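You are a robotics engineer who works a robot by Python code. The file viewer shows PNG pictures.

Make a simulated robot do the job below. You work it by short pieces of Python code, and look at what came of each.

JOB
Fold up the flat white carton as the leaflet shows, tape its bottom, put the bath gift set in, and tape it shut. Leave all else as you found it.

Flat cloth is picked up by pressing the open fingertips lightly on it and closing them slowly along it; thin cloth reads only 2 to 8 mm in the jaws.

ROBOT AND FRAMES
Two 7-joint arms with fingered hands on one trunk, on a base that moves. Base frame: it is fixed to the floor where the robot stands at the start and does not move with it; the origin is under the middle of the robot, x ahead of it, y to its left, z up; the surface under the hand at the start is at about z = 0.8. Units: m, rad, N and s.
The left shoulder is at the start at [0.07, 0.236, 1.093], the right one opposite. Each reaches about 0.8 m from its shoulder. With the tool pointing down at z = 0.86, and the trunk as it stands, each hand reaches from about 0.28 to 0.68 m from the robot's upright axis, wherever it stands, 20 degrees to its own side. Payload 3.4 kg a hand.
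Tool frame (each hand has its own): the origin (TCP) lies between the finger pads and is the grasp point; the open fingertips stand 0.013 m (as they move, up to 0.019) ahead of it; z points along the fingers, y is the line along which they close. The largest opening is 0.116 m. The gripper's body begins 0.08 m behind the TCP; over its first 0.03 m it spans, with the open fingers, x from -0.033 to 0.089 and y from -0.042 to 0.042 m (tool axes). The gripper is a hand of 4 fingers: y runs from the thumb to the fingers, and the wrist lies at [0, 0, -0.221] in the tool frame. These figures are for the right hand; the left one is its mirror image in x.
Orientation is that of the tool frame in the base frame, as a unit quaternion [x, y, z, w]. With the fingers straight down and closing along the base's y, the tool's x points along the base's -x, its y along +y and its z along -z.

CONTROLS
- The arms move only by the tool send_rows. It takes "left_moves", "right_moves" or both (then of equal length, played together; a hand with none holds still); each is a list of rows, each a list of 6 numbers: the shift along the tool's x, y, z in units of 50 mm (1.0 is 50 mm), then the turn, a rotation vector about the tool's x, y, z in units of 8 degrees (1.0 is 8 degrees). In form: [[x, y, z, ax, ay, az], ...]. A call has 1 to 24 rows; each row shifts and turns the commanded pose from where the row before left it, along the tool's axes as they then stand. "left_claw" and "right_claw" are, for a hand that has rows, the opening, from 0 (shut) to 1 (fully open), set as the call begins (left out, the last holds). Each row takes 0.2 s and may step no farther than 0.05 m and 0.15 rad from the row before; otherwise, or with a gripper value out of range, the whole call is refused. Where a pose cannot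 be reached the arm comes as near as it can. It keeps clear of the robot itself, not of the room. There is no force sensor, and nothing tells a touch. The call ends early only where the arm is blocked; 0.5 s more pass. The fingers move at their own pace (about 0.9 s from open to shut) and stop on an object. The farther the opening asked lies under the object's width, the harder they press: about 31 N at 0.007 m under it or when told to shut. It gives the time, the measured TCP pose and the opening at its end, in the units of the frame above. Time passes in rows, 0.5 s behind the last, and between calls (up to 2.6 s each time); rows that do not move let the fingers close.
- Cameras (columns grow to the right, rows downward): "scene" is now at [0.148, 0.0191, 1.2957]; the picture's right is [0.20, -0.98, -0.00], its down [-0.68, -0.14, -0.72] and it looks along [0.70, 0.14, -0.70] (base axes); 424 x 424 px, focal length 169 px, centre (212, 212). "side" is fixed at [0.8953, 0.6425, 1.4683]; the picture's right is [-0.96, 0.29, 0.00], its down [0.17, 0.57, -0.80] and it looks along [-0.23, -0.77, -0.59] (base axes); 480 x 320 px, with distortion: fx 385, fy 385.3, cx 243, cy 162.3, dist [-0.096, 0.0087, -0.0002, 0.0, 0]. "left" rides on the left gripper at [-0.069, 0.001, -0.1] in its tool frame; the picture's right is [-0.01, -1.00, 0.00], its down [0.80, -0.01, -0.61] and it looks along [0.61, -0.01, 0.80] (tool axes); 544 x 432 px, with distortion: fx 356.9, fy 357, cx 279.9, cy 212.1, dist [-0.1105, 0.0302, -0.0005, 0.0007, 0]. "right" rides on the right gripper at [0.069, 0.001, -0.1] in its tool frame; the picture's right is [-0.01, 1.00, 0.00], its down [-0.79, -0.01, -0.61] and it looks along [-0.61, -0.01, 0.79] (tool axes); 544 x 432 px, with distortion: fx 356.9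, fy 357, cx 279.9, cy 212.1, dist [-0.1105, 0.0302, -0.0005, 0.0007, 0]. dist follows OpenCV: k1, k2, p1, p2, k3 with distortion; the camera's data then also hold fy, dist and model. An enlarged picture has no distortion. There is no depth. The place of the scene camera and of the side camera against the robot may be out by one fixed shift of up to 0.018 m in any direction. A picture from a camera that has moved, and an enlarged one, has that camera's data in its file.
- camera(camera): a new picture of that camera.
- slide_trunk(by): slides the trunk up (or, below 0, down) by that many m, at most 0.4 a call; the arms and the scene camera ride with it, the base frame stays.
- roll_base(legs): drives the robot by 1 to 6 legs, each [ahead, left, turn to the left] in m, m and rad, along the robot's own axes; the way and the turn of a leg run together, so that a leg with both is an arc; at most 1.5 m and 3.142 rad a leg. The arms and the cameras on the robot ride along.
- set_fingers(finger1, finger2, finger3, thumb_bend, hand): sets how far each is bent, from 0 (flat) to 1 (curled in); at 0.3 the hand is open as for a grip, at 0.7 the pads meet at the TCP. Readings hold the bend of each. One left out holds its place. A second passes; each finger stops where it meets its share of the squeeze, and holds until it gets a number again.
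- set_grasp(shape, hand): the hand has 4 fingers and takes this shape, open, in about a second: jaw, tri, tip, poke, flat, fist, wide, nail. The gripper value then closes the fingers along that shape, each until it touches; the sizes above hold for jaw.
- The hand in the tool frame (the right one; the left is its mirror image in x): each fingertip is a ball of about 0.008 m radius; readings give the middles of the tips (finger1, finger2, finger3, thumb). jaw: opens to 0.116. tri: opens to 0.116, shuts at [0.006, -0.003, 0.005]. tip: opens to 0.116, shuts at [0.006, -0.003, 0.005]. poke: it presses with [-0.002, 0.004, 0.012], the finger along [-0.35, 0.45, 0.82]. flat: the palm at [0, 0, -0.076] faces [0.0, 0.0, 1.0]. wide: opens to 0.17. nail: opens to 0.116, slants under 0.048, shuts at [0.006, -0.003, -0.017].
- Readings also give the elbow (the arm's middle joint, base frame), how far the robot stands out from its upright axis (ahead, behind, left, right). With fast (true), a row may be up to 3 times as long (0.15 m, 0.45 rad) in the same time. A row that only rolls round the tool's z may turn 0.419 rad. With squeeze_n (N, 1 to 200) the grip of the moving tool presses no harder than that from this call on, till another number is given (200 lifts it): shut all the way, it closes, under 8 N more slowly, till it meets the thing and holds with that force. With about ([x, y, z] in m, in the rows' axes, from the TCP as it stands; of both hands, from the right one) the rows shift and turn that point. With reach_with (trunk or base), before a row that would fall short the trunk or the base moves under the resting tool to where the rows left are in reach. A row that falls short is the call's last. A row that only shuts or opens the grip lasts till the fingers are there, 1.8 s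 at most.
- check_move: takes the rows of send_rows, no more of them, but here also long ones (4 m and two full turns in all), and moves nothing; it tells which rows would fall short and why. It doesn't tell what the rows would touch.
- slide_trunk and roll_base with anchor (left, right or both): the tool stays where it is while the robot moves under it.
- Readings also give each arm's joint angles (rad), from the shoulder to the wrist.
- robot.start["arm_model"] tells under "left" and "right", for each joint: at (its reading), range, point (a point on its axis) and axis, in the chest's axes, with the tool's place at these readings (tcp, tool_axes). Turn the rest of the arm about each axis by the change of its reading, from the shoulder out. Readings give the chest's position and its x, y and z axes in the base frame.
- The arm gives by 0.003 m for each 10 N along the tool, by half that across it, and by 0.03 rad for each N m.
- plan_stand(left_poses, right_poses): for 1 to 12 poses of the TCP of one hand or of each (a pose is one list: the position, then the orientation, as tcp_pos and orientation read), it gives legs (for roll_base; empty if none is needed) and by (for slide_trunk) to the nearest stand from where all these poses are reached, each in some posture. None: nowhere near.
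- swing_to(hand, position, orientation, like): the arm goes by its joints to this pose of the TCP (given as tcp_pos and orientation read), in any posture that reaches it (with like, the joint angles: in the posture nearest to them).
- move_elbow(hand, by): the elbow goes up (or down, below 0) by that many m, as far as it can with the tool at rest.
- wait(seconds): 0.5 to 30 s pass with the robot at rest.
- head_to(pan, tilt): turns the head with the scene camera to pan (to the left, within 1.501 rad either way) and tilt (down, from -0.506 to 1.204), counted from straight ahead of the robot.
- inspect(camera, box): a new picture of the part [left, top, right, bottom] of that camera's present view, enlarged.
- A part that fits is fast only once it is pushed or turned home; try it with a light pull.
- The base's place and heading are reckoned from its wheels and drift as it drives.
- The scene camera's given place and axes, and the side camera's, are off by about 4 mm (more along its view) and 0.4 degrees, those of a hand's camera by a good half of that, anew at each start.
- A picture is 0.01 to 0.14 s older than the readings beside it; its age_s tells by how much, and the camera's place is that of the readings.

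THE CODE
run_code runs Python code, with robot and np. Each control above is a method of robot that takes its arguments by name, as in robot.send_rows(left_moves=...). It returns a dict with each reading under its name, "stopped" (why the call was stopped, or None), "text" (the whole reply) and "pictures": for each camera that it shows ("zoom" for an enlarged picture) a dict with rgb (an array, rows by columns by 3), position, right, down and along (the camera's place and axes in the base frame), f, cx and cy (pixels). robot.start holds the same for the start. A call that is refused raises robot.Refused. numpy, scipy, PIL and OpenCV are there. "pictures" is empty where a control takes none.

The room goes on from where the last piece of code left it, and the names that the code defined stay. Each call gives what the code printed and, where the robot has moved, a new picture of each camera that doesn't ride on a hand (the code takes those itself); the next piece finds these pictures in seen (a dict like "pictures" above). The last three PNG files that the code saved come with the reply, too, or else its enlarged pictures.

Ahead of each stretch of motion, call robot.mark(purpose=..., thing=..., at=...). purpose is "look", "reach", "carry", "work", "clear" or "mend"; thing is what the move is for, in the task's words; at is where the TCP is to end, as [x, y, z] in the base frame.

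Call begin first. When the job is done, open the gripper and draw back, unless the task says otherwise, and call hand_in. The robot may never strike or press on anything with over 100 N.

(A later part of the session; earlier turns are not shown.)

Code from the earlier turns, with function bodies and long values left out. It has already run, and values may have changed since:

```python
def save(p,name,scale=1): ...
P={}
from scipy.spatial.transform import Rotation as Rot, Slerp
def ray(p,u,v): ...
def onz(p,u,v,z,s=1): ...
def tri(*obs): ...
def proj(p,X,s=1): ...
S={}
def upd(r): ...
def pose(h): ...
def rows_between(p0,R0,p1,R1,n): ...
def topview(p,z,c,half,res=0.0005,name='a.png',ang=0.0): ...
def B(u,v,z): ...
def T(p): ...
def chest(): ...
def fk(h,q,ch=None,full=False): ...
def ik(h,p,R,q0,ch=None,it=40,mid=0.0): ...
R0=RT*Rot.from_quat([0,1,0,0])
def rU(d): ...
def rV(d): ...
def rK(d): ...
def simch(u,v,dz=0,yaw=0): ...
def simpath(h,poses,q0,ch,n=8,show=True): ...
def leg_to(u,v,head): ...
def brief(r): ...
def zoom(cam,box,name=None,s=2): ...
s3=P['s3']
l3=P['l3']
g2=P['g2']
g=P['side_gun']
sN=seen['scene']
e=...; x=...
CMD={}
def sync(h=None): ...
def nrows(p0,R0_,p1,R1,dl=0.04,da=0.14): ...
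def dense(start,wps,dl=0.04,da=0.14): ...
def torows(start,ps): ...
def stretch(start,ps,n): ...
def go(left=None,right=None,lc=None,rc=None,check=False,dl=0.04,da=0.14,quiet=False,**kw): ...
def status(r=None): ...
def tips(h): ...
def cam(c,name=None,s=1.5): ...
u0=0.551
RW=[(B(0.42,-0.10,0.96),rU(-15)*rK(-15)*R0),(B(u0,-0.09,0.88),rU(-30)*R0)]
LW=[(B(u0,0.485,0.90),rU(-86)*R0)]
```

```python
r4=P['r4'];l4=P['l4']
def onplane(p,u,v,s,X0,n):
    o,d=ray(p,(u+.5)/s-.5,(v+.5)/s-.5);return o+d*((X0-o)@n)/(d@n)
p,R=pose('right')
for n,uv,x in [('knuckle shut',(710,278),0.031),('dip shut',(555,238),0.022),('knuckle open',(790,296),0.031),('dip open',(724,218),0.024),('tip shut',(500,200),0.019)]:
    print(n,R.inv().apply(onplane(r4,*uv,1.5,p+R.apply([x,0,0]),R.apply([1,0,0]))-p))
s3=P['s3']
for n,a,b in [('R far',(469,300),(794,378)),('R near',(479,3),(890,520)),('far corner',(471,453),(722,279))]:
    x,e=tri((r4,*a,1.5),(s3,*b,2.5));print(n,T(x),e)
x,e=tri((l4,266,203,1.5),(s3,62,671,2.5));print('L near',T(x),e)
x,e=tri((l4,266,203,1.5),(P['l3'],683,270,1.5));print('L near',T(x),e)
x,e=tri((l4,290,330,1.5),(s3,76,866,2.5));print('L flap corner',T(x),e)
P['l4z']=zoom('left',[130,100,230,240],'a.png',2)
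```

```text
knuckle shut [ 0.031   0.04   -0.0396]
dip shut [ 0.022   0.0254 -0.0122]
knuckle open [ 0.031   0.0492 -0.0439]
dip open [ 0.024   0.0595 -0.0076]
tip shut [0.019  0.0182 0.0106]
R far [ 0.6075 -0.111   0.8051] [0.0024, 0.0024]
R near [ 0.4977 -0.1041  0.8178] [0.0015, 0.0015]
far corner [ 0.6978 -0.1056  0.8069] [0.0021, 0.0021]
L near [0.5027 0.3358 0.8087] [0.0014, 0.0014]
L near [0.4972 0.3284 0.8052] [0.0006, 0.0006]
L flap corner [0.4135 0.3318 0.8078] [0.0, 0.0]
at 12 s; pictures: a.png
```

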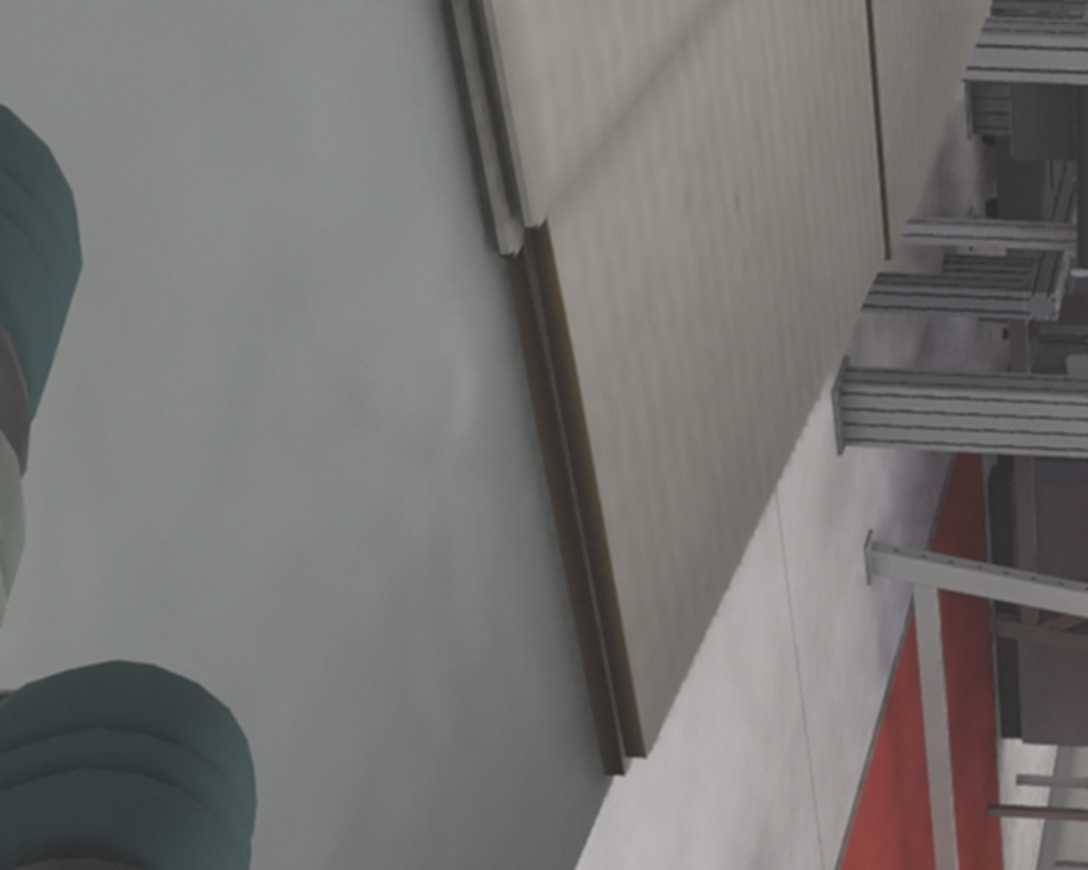

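```python
TO=np.array([0,-0.066,0.005]);TI=np.array([0,0.066,0.005])
def at(pt,R,off): return (B(*pt)-R.apply(off),R)
robot.mark(purpose='reach',thing='flat white carton',at=list(at((0.547,-0.119,0.814),rU(10)*R0,TO)[0]))
r=go(right=[(B(0.547,-0.058,0.878),rU(-5)*R0,4)],left=[(B(u0,0.485,0.888),rU(-86)*R0,4)],quiet=True)
r=go(right=[(*at((0.547,-0.119,0.845),rU(10)*R0,TO),5),(*at((0.547,-0.119,0.815),rU(10)*R0,TO),3)],left=[(B(u0,0.485,0.877),rU(-86)*R0,8)],rc=1.0)
print(tips('left'),tips('right'))
P['r5']=cam('right','a.png');P['l5']=cam('left','b.png');P['s5']=zoom('side',[215,90,335,190],'c.png',2)
```

```text
t 16.0 stopped None
left [0.5505 0.4839 0.8763] err mm [-0.5 -1.1 -0.7] deg [ 0.4 -0.1  0.2] gap 0.116 bend [0.3, 0.3, 0.3, 0.3] q [ 0.6   1.14 -0.93  1.46 -0.33  1.31 -1.87] elb [0.26 0.75 0.99]
right [ 0.5478 -0.0548  0.8307] err mm [ 0.8  0.1 -0.7] deg [ 0.   0.2 -0.1] gap 0.1154 bend [0.3, 0.3, 0.3, 0.3] q [ 1.15  1.3  -1.23  1.83 -1.54  1.45  2.07] elb [ 0.27 -0.22  1.06]
[[0.5699 0.484  0.8104]
 [0.5311 0.484  0.8113]
 [0.5318 0.4731 0.9412]
 [0.5707 0.4741 0.9417]] [[ 0.5297  0.0111  0.8379]
 [ 0.567   0.0106  0.8378]
 [ 0.5667 -0.1188  0.8139]
 [ 0.5279 -0.1198  0.8144]]
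at 16 s; pictures: scene, side, a.png, b.png, c.png
```

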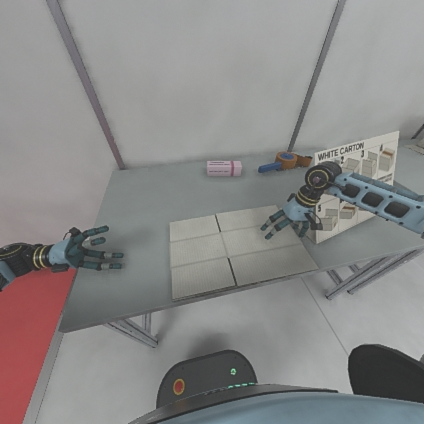

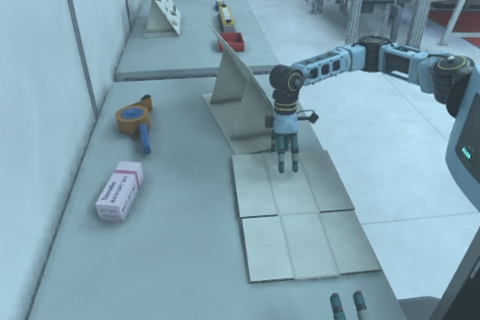

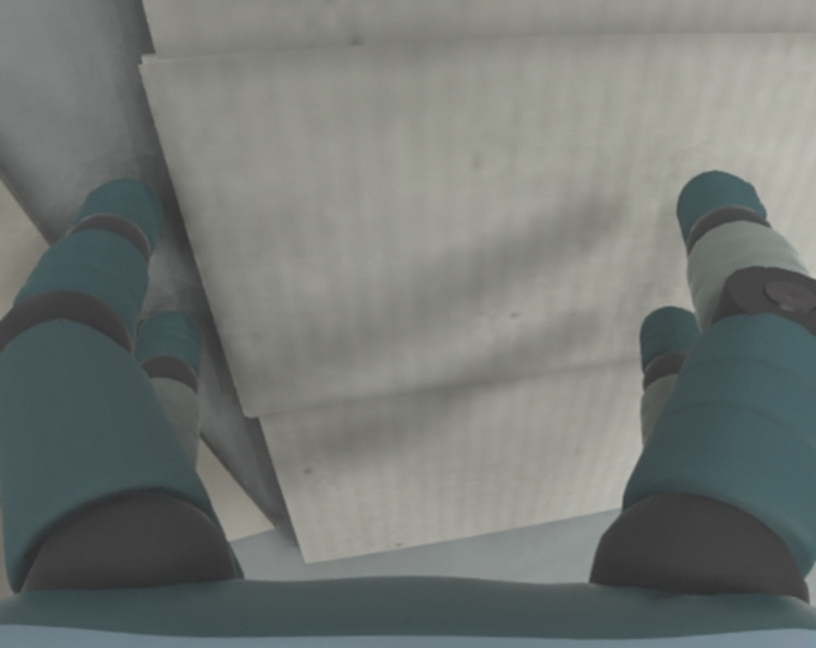

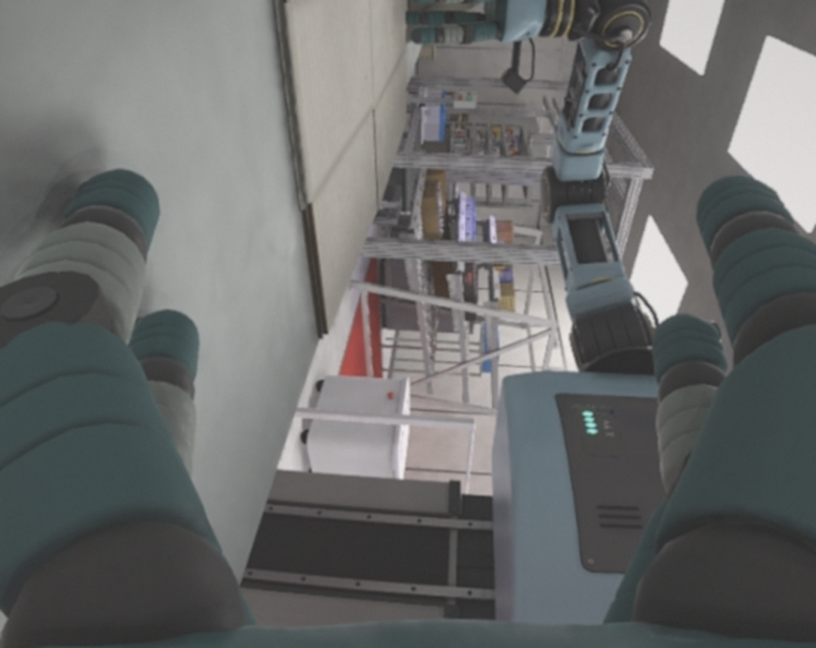

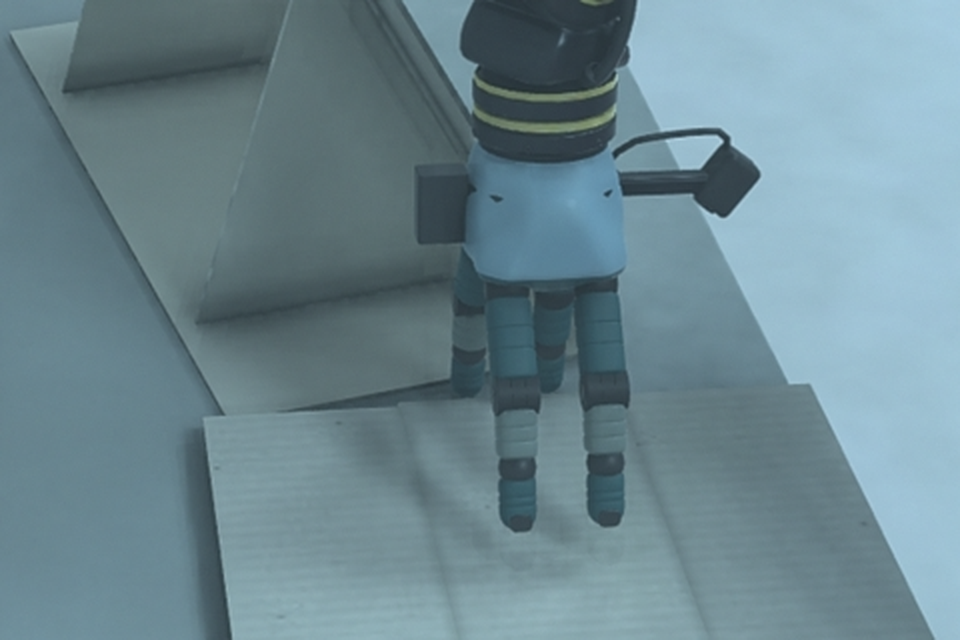

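```python
r5=P['r5'];l5=P['l5']
for n,a,b in [('R far',(469,300),(245,417)),('R near',(479,3),(143,56)),('far corner',(471,453),(306,562)),('leaf back',(461,413),(274,527))]:
    x,e=tri((r4,*a,1.5),(r5,*b,1.5));print(n,T(x),e)
print(T(onz(r5,245,417,0.815,1.5)),T(onz(r5,143,56,0.815,1.5)))
x,e=tri((l5,308,207,1.5),(P['l3'],683,270,1.5));print('L near',T(x),e)
x,e=tri((l5,322,338,1.5),(s3,78,879,2.5));print('L flap bottom corner',T(x),e)
robot.mark(purpose='work',thing='flat white carton',at=list(at((0.549,0.022,0.813),rU(25)*R0,TO)[0]))
r=go(right=[(*at((0.548,-0.10,0.813),rU(11)*R0,TO),2),(*at((0.549,0.0,0.813),rU(23)*R0,TO),6),(*at((0.549,0.020,0.813),rU(25)*R0,TO),3)],left=[(B(u0,0.485,0.875),rU(-86)*R0,11)])
print(tips('left'),tips('right'))
P['r6']=cam('right','a.png');P['l6']=cam('left','b.png');P['s6']=zoom('scene',[90,170,290,320],'c.png',2.5)
```

```text
R far [ 0.595  -0.1045  0.8171] [0.0003, 0.0003]
R near [ 0.4957 -0.1007  0.8282] [0.0001, 0.0001]
far corner [ 0.6813 -0.0996  0.8167] [0.0002, 0.0002]
leaf back [ 0.6683 -0.11    0.8072] [0.0003, 0.0003]
[ 0.5968 -0.1049  0.815 ] [ 0.4977 -0.1046  0.815 ]
L near [0.4947 0.3274 0.8033] [0.0006, 0.0006]
L flap bottom corner [0.4085 0.3324 0.8039] [0.0012, 0.0012]
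t 18.6 stopped None
left [0.5519 0.4843 0.8741] err mm [ 0.9 -0.7 -0.9] deg [ 0.2 -0.1  0.2] gap 0.116 bend [0.3, 0.3, 0.3, 0.3] q [ 0.6   1.13 -0.93  1.45 -0.34  1.31 -1.87] elb [0.26 0.75 0.99]
right [0.5489 0.0784 0.8451] err mm [-0.1  0.7 -0.3] deg [-0.   0.2 -0.1] gap 0.1154 bend [0.3, 0.3, 0.29, 0.31] q [ 1.16  1.14 -1.24  1.91 -1.41  1.29  2.26] elb [ 0.3  -0.2   1.05]
[[0.5712 0.4843 0.8082]
 [0.5324 0.4843 0.8091]
 [0.5331 0.4737 0.939 ]
 [0.572  0.4747 0.9395]] [[0.5308 0.1403 0.8691]
 [0.5681 0.1398 0.8689]
 [0.568  0.0197 0.8119]
 [0.529  0.0205 0.814 ]]
at 19 s; pictures: scene, side, a.png, b.png, c.png
```

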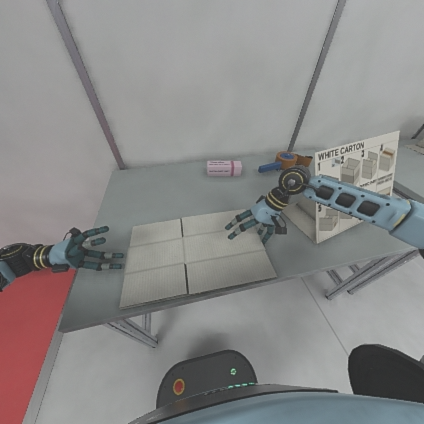

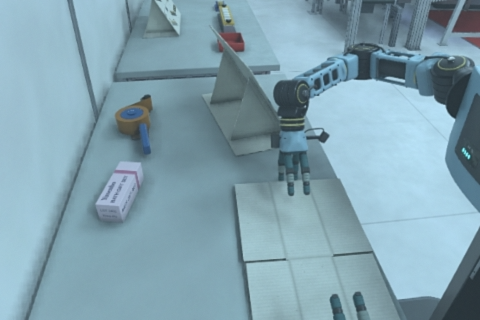

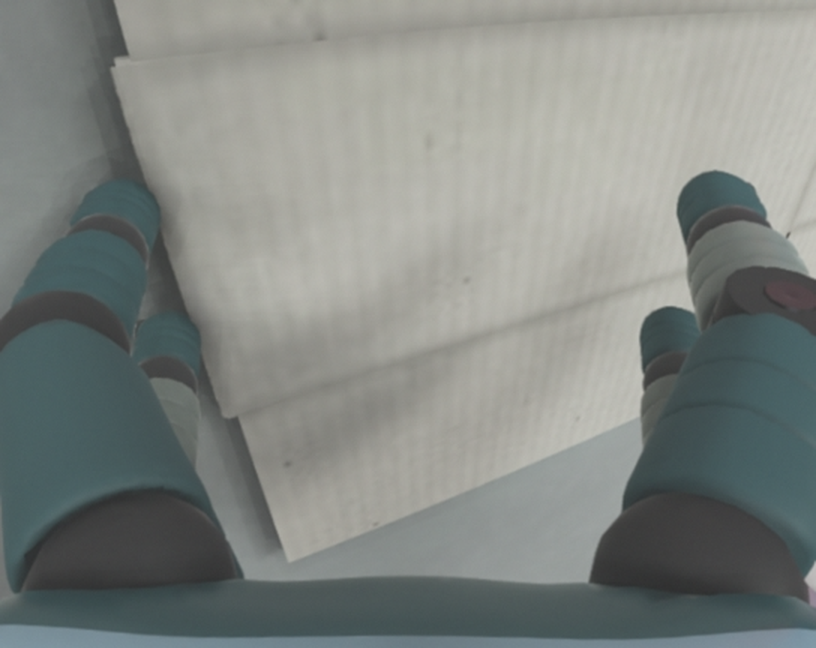

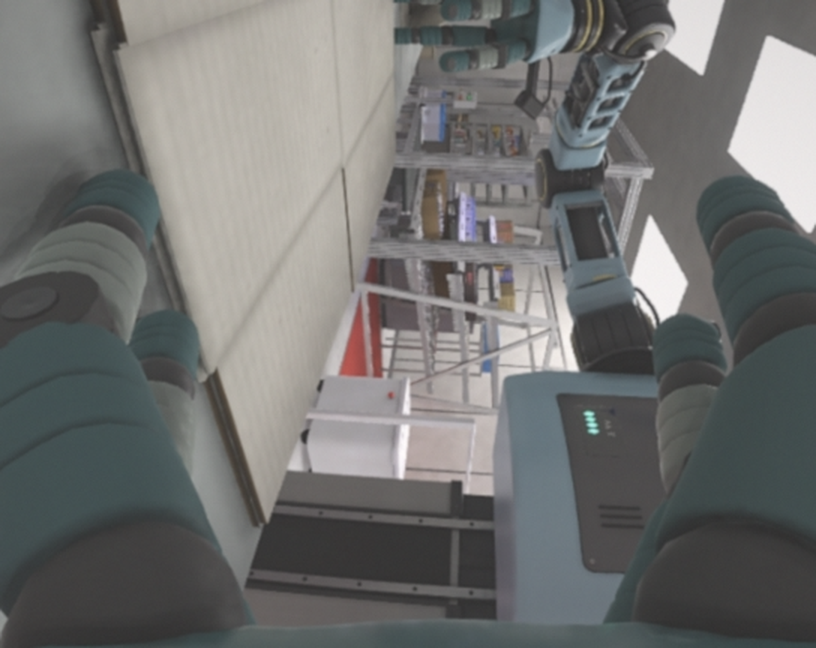

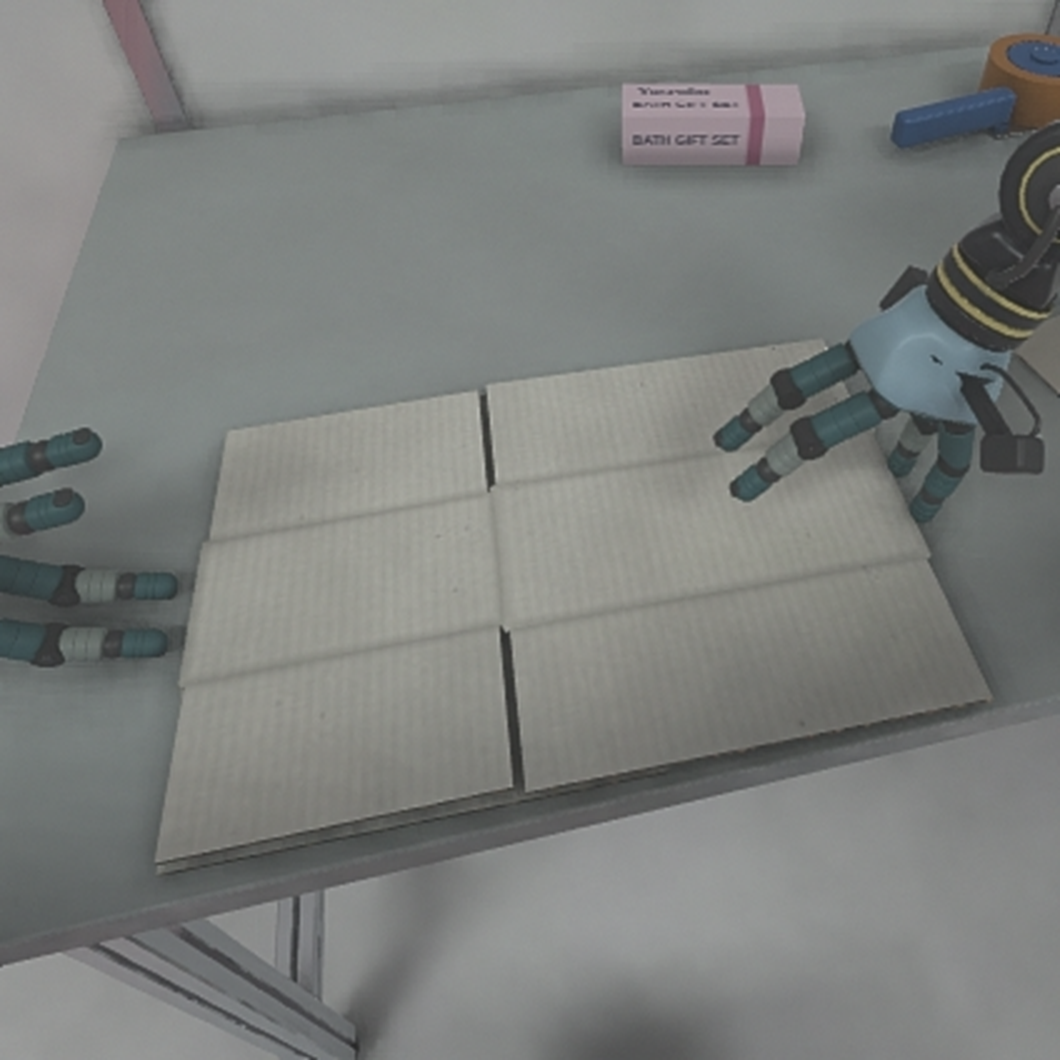

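```python
ZT=0.800;Lb=0.262;Wb=0.178;vB=0.476-Lb
def arcR(th,dv,h,tilt):
    t=np.radians(th)
    return at((0.549,vB-Wb*np.cos(t)-0.008+dv,ZT+0.004+Wb*np.sin(t)-h),rU(tilt)*R0,TO)
robot.mark(purpose='work',thing='flat white carton',at=list(arcR(20,0.005,0.008,28)[0]))
r=go(right=[(*at((0.549,0.034,0.812),rU(25)*R0,TO),4)])
print(tips('left'),tips('right'))
P['r7']=cam('right','a.png');P['l7']=cam('left','b.png');P['s7']=zoom('scene',[90,170,290,320],'c.png',2.5)
```

```text
t 20.0 stopped None
left [0.5518 0.4848 0.874 ] err mm [ 0.8 -0.2 -1. ] deg [ 0.4 -0.1  0.2] gap 0.116 bend [0.3, 0.3, 0.3, 0.3] q [ 0.6   1.13 -0.93  1.45 -0.34  1.31 -1.87] elb [0.26 0.75 0.99]
right [0.5495 0.0916 0.844 ] err mm [ 0.5 -0.1 -0.4] deg [-0.2  0.3 -0.1] gap 0.1159 bend [0.3, 0.3, 0.29, 0.28] q [ 1.16  1.11 -1.24  1.92 -1.44  1.29  2.3 ] elb [ 0.31 -0.19  1.05]
[[0.5711 0.4849 0.8081]
 [0.5323 0.485  0.809 ]
 [0.533  0.474  0.9389]
 [0.5719 0.475  0.9394]] [[0.5314 0.1535 0.8678]
 [0.5687 0.1531 0.8676]
 [0.5687 0.0326 0.812 ]
 [0.5304 0.0327 0.8124]]
at 20 s; pictures: scene, side, a.png, b.png, c.png
```

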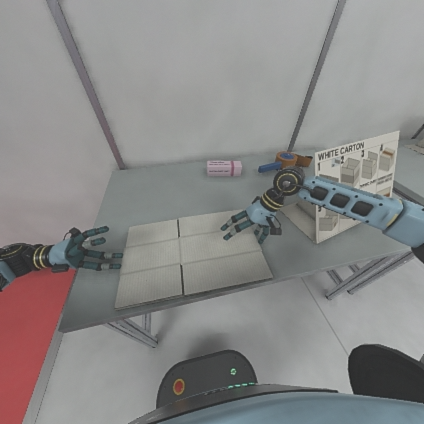

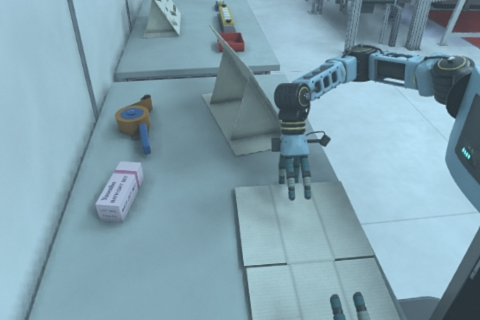

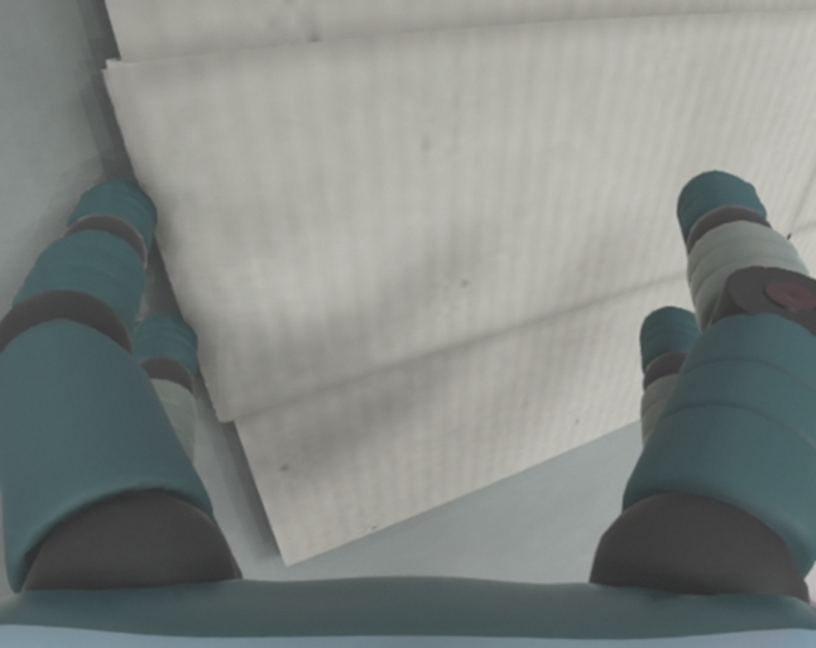

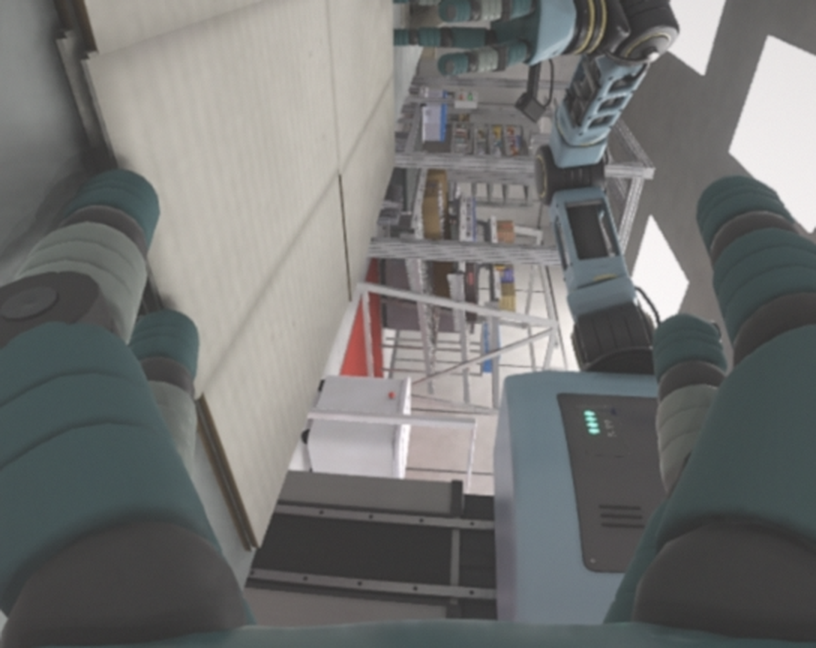

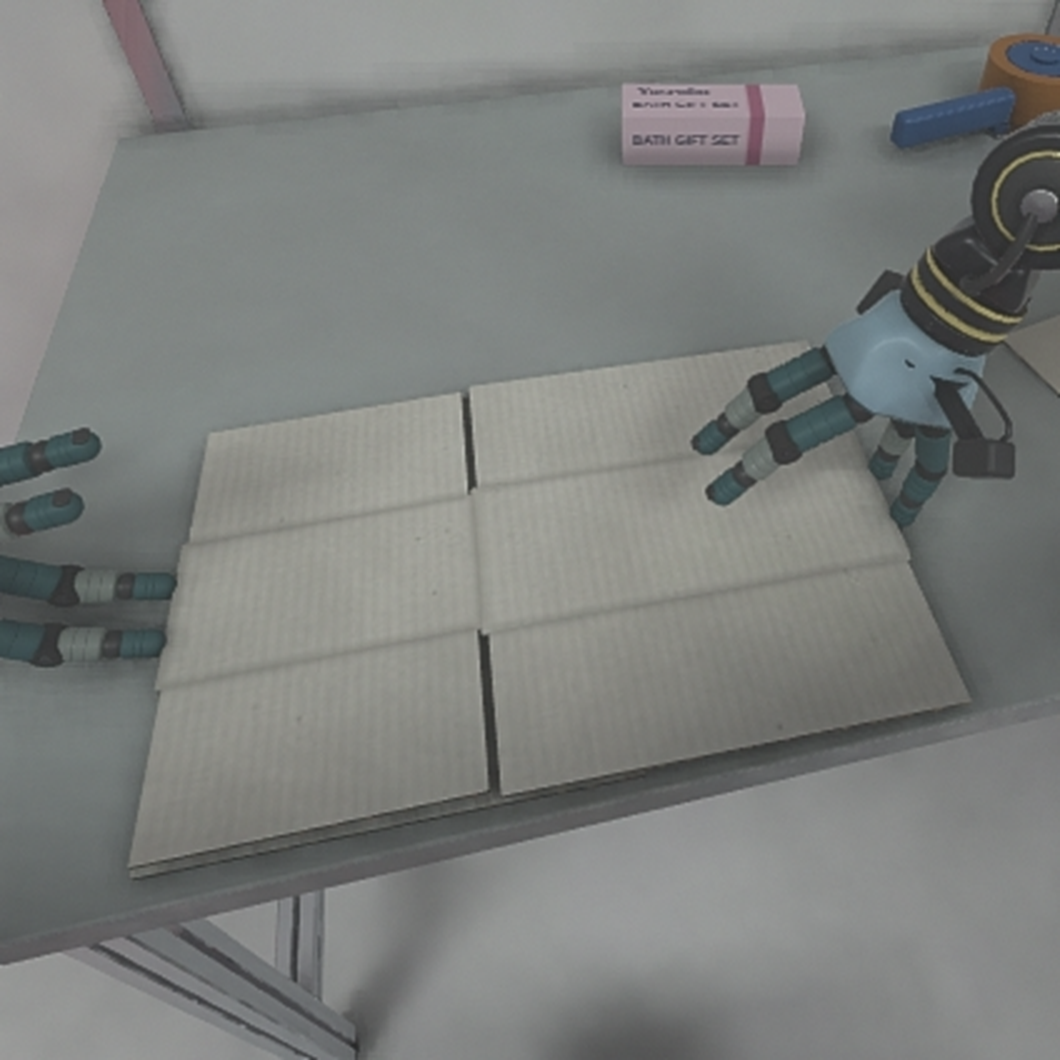

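```python
r=go(right=[(*at((0.549,0.037,0.813),rU(25)*R0,TO),2),(*at((0.549,0.041,0.832),rU(26)*R0,TO),3),(*at((0.549,0.050,0.858),rU(27)*R0,TO),3)])
print(tips('left'),tips('right'))
P['r7']=cam('right','a.png');P['l7']=cam('left','b.png');P['s7']=zoom('scene',[90,170,290,320],'c.png',2.5)
```

```text
t 22.2 stopped None
left [0.5512 0.4888 0.876 ] err mm [0.2 3.8 1. ] deg [ 1.4 -0.1  0.3] gap 0.1158 bend [0.29, 0.29, 0.3, 0.3] q [ 0.61  1.14 -0.93  1.46 -0.35  1.31 -1.86] elb [0.26 0.75 1.  ]
right [0.5501 0.1041 0.8923] err mm [ 1.1 -2.5 -0.1] deg [-1.1  0.1  0. ] gap 0.1159 bend [0.3, 0.3, 0.27, 0.28] q [ 1.24  1.09 -1.19  1.93 -1.37  1.38  2.37] elb [ 0.32 -0.19  1.06]
[[0.5696 0.49   0.8087]
 [0.5319 0.4904 0.808 ]
 [0.5324 0.4768 0.9406]
 [0.5713 0.4779 0.9412]] [[0.5318 0.1655 0.9172]
 [0.5691 0.1651 0.9171]
 [0.5686 0.0444 0.8584]
 [0.5307 0.0449 0.86  ]]
at 22 s; pictures: scene, side, a.png, b.png, c.png
```

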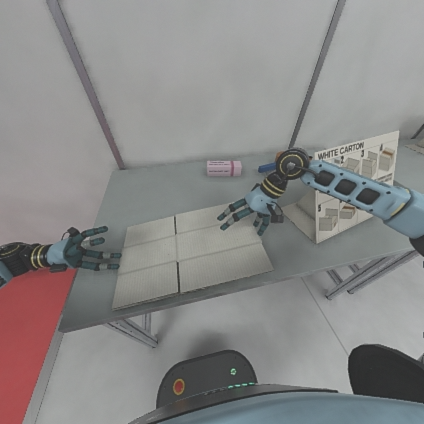

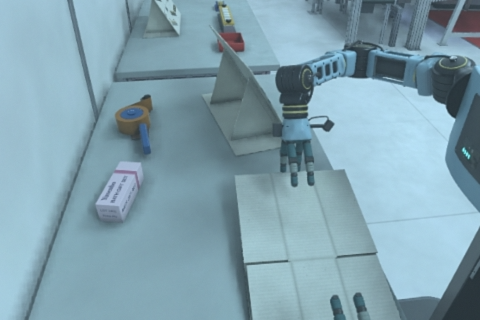

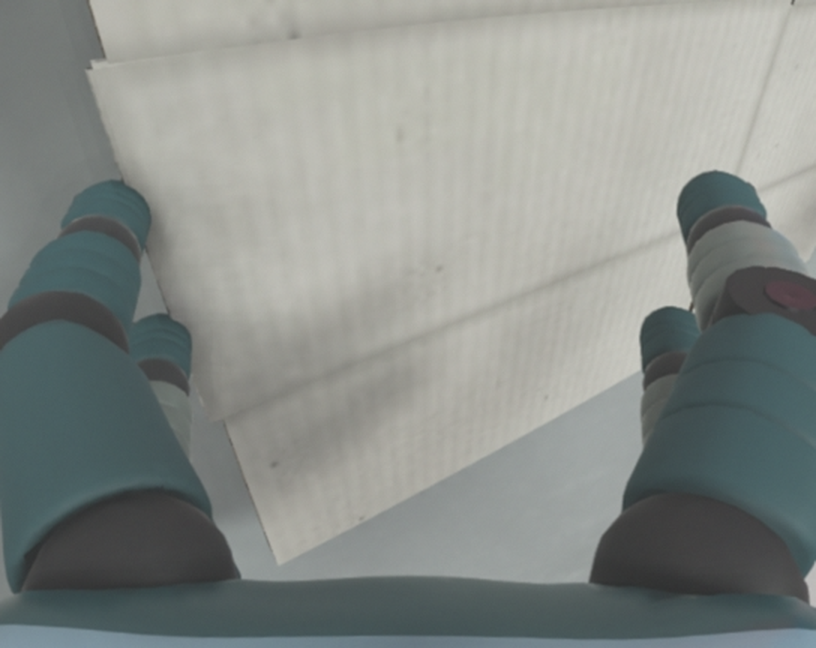

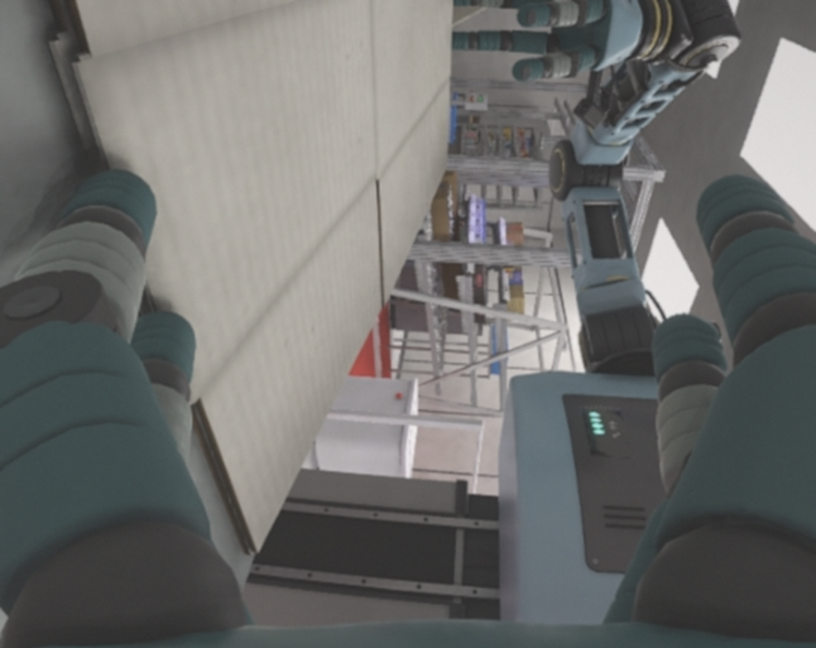

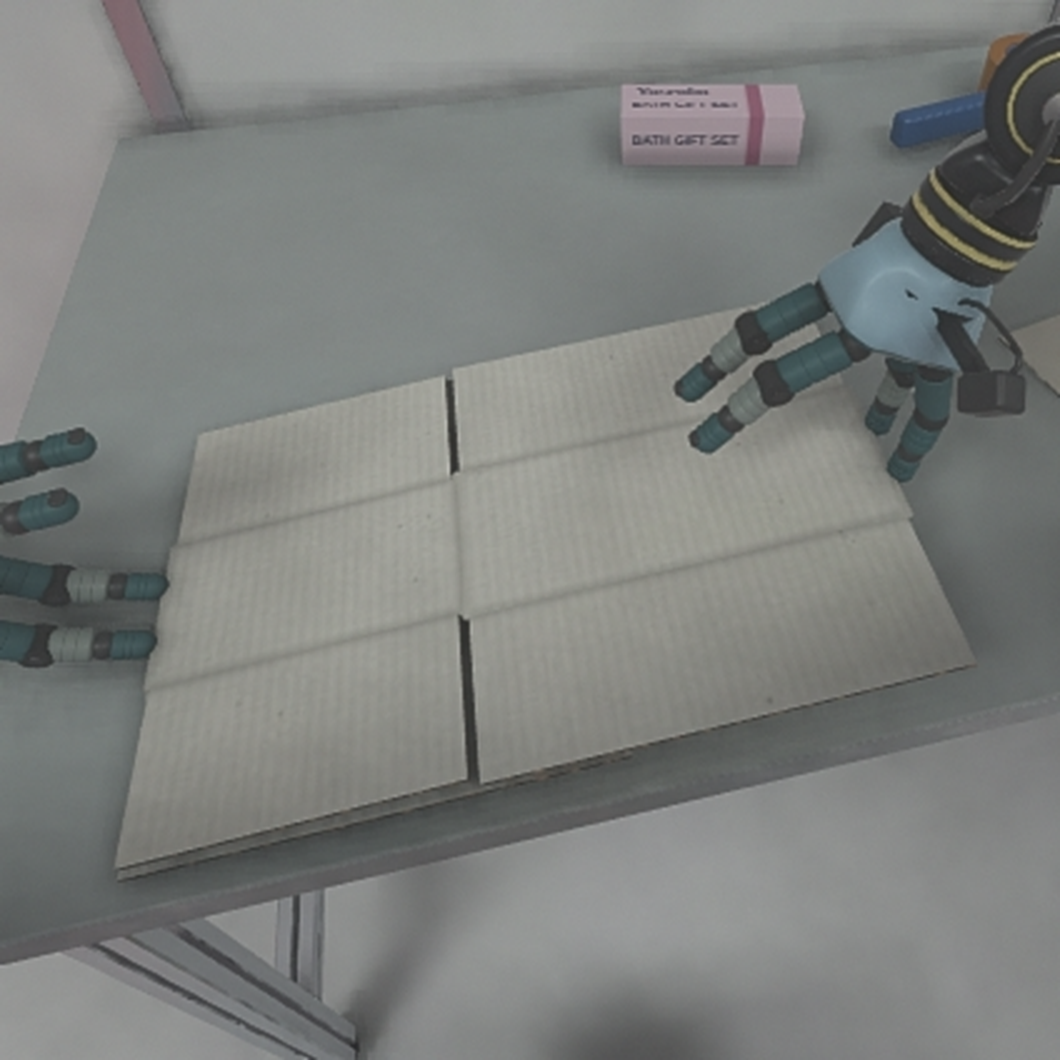

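```python
zoom('scene',[150,255,220,325],'a.png',2.5);zoom('left',[20,20,200,200],'b.png',2);zoom('right',[20,20,200,300],'c.png',2);
print(T(onz(P['r7'],212,421,0.855,1.5)),T(onz(P['r7'],89,69,0.855,1.5)))
x,e=tri((P['r7'],89,69,1.5),(P['s7'],913,518,2.5));print(T(x),e)
```

```text
[0.6058 0.0487 0.855 ] [0.5027 0.0482 0.855 ]
[0.5018 0.0492 0.8623] [0.0004, 0.0004]
at 22 s; pictures: a.png, b.png, c.png
```

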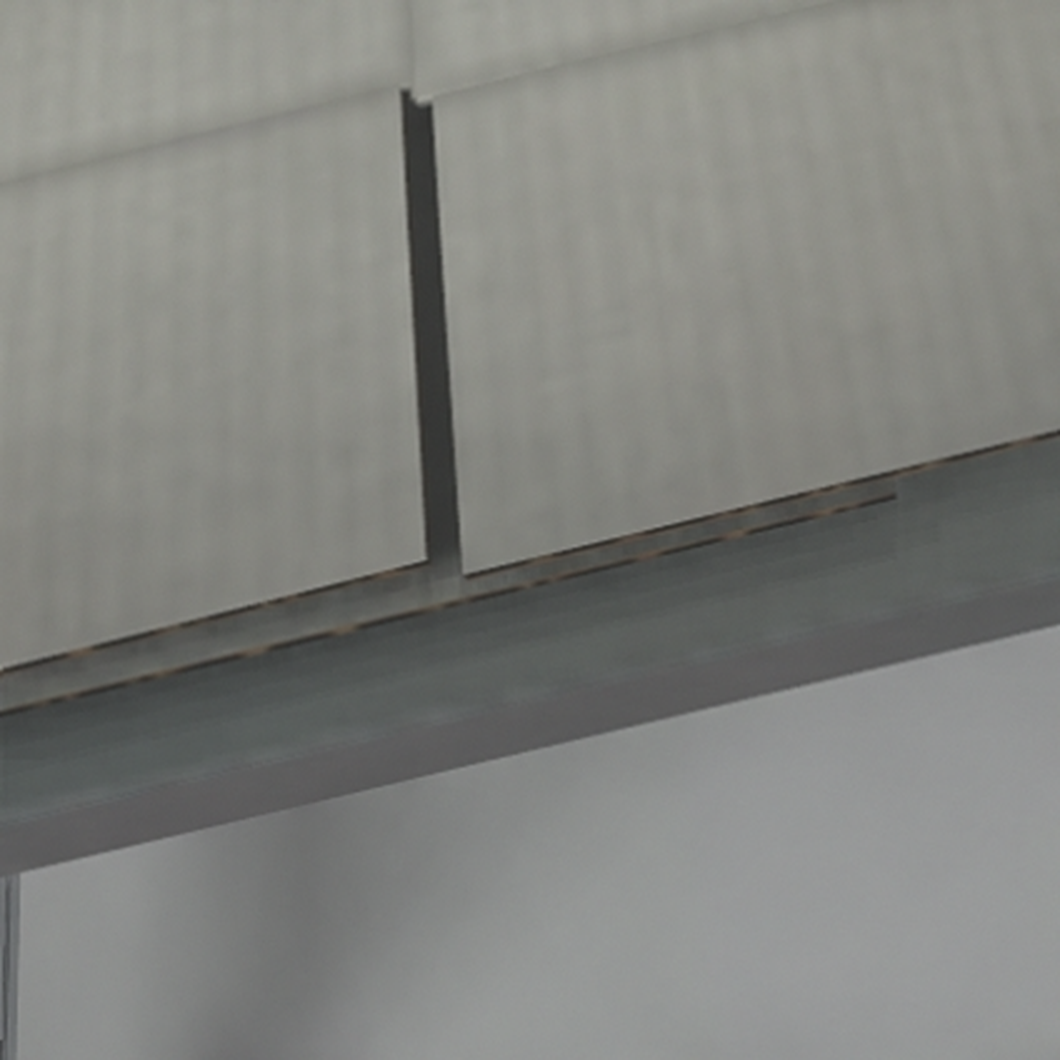

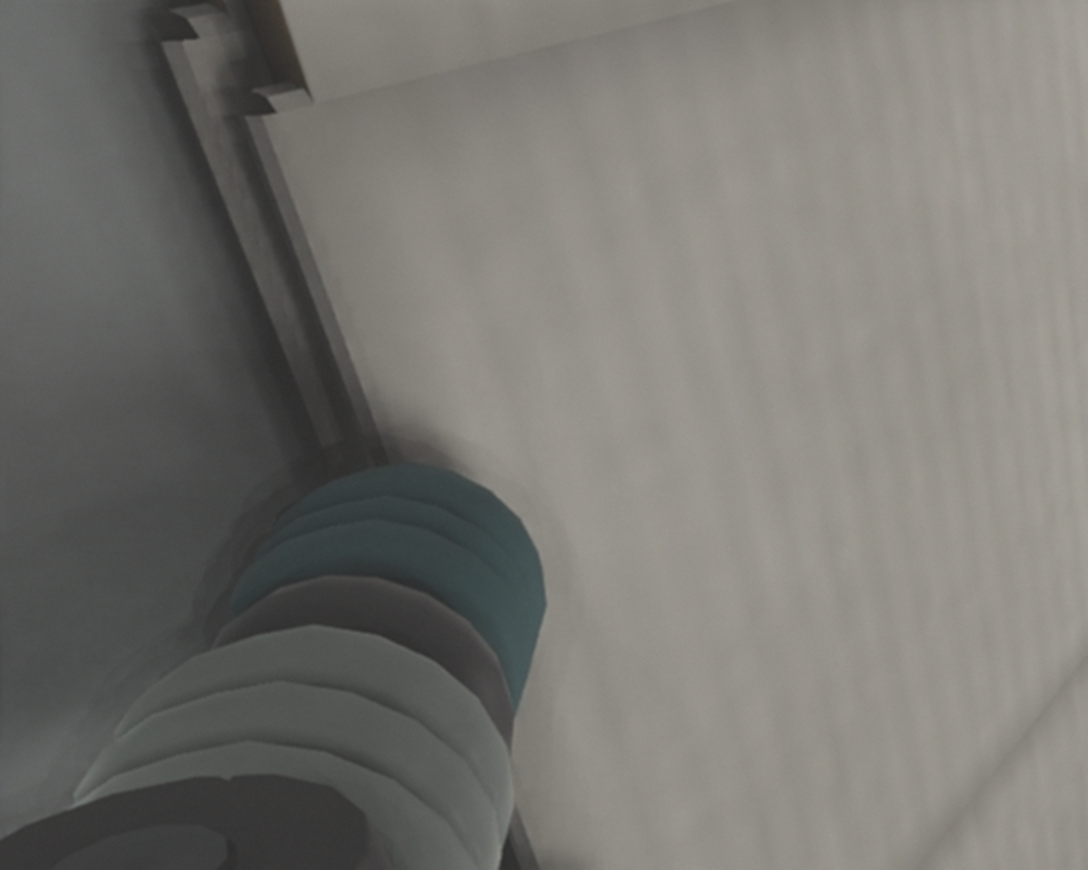

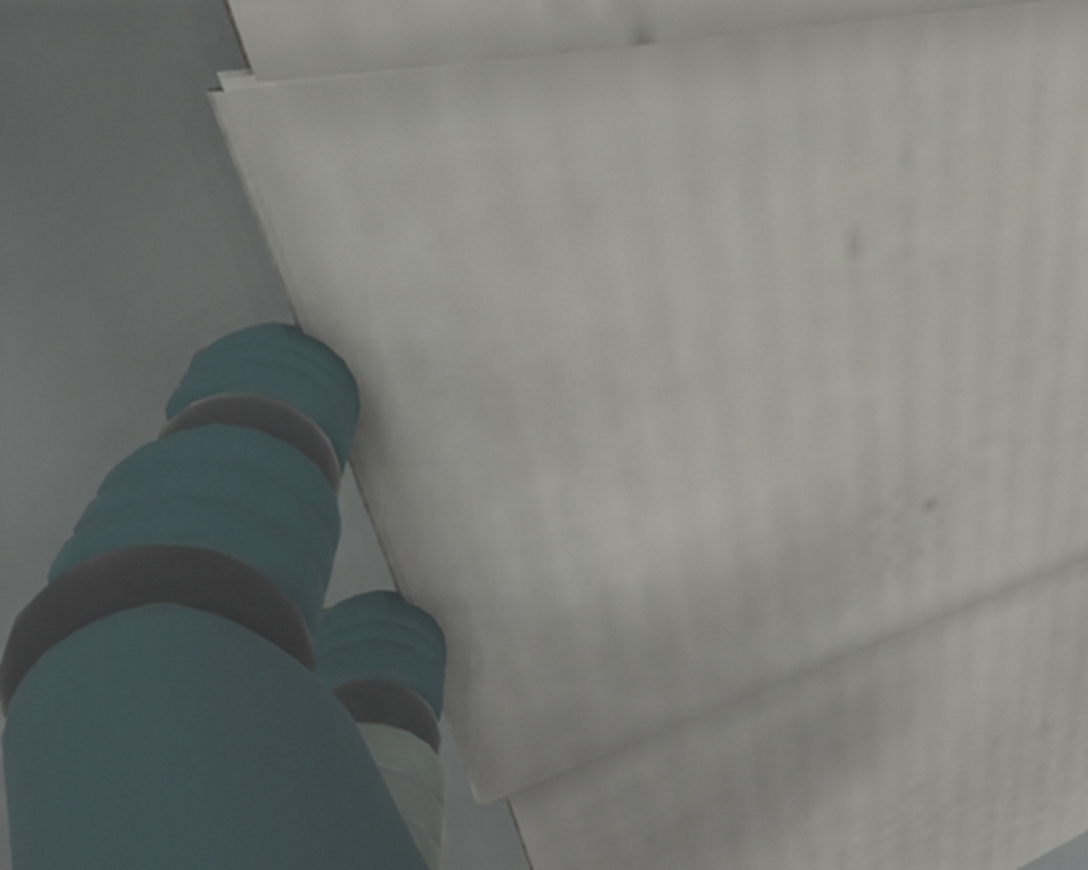

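```python
r=go(right=[(*at((0.549,0.051,0.857),rU(45)*R0,TO),5),(*at((0.549,0.055,0.857),rU(45)*R0,TO),3)])
print(tips('left'),tips('right'))
P['r7']=cam('right','a.png');P['l7']=cam('left','b.png');P['s7']=zoom('scene',[90,170,290,320],'c.png',2.5)
```

```text
t 24.5 stopped None
left [0.5508 0.4901 0.8745] err mm [-0.2  5.1 -0.5] deg [ 1.6 -0.1  0.2] gap 0.116 bend [0.3, 0.3, 0.3, 0.3] q [ 0.61  1.15 -0.93  1.46 -0.35  1.31 -1.86] elb [0.26 0.75 1.  ]
right [0.5496 0.0931 0.9073] err mm [ 0.6 -5.1  0.1] deg [-1.5  0.1 -0.2] gap 0.1158 bend [0.3, 0.3, 0.31, 0.3] q [ 1.09  1.23 -1.09  1.88 -1.07  1.22  2.08] elb [ 0.28 -0.21  1.06]
[[0.5701 0.492  0.8085]
 [0.5317 0.4916 0.8085]
 [0.532  0.478  0.9391]
 [0.5709 0.479  0.9396]] [[0.5316 0.1441 0.9497]
 [0.5689 0.1436 0.9494]
 [0.5688 0.0493 0.8594]
 [0.5301 0.0495 0.8593]]
at 24 s; pictures: scene, side, a.png, b.png, c.png
```

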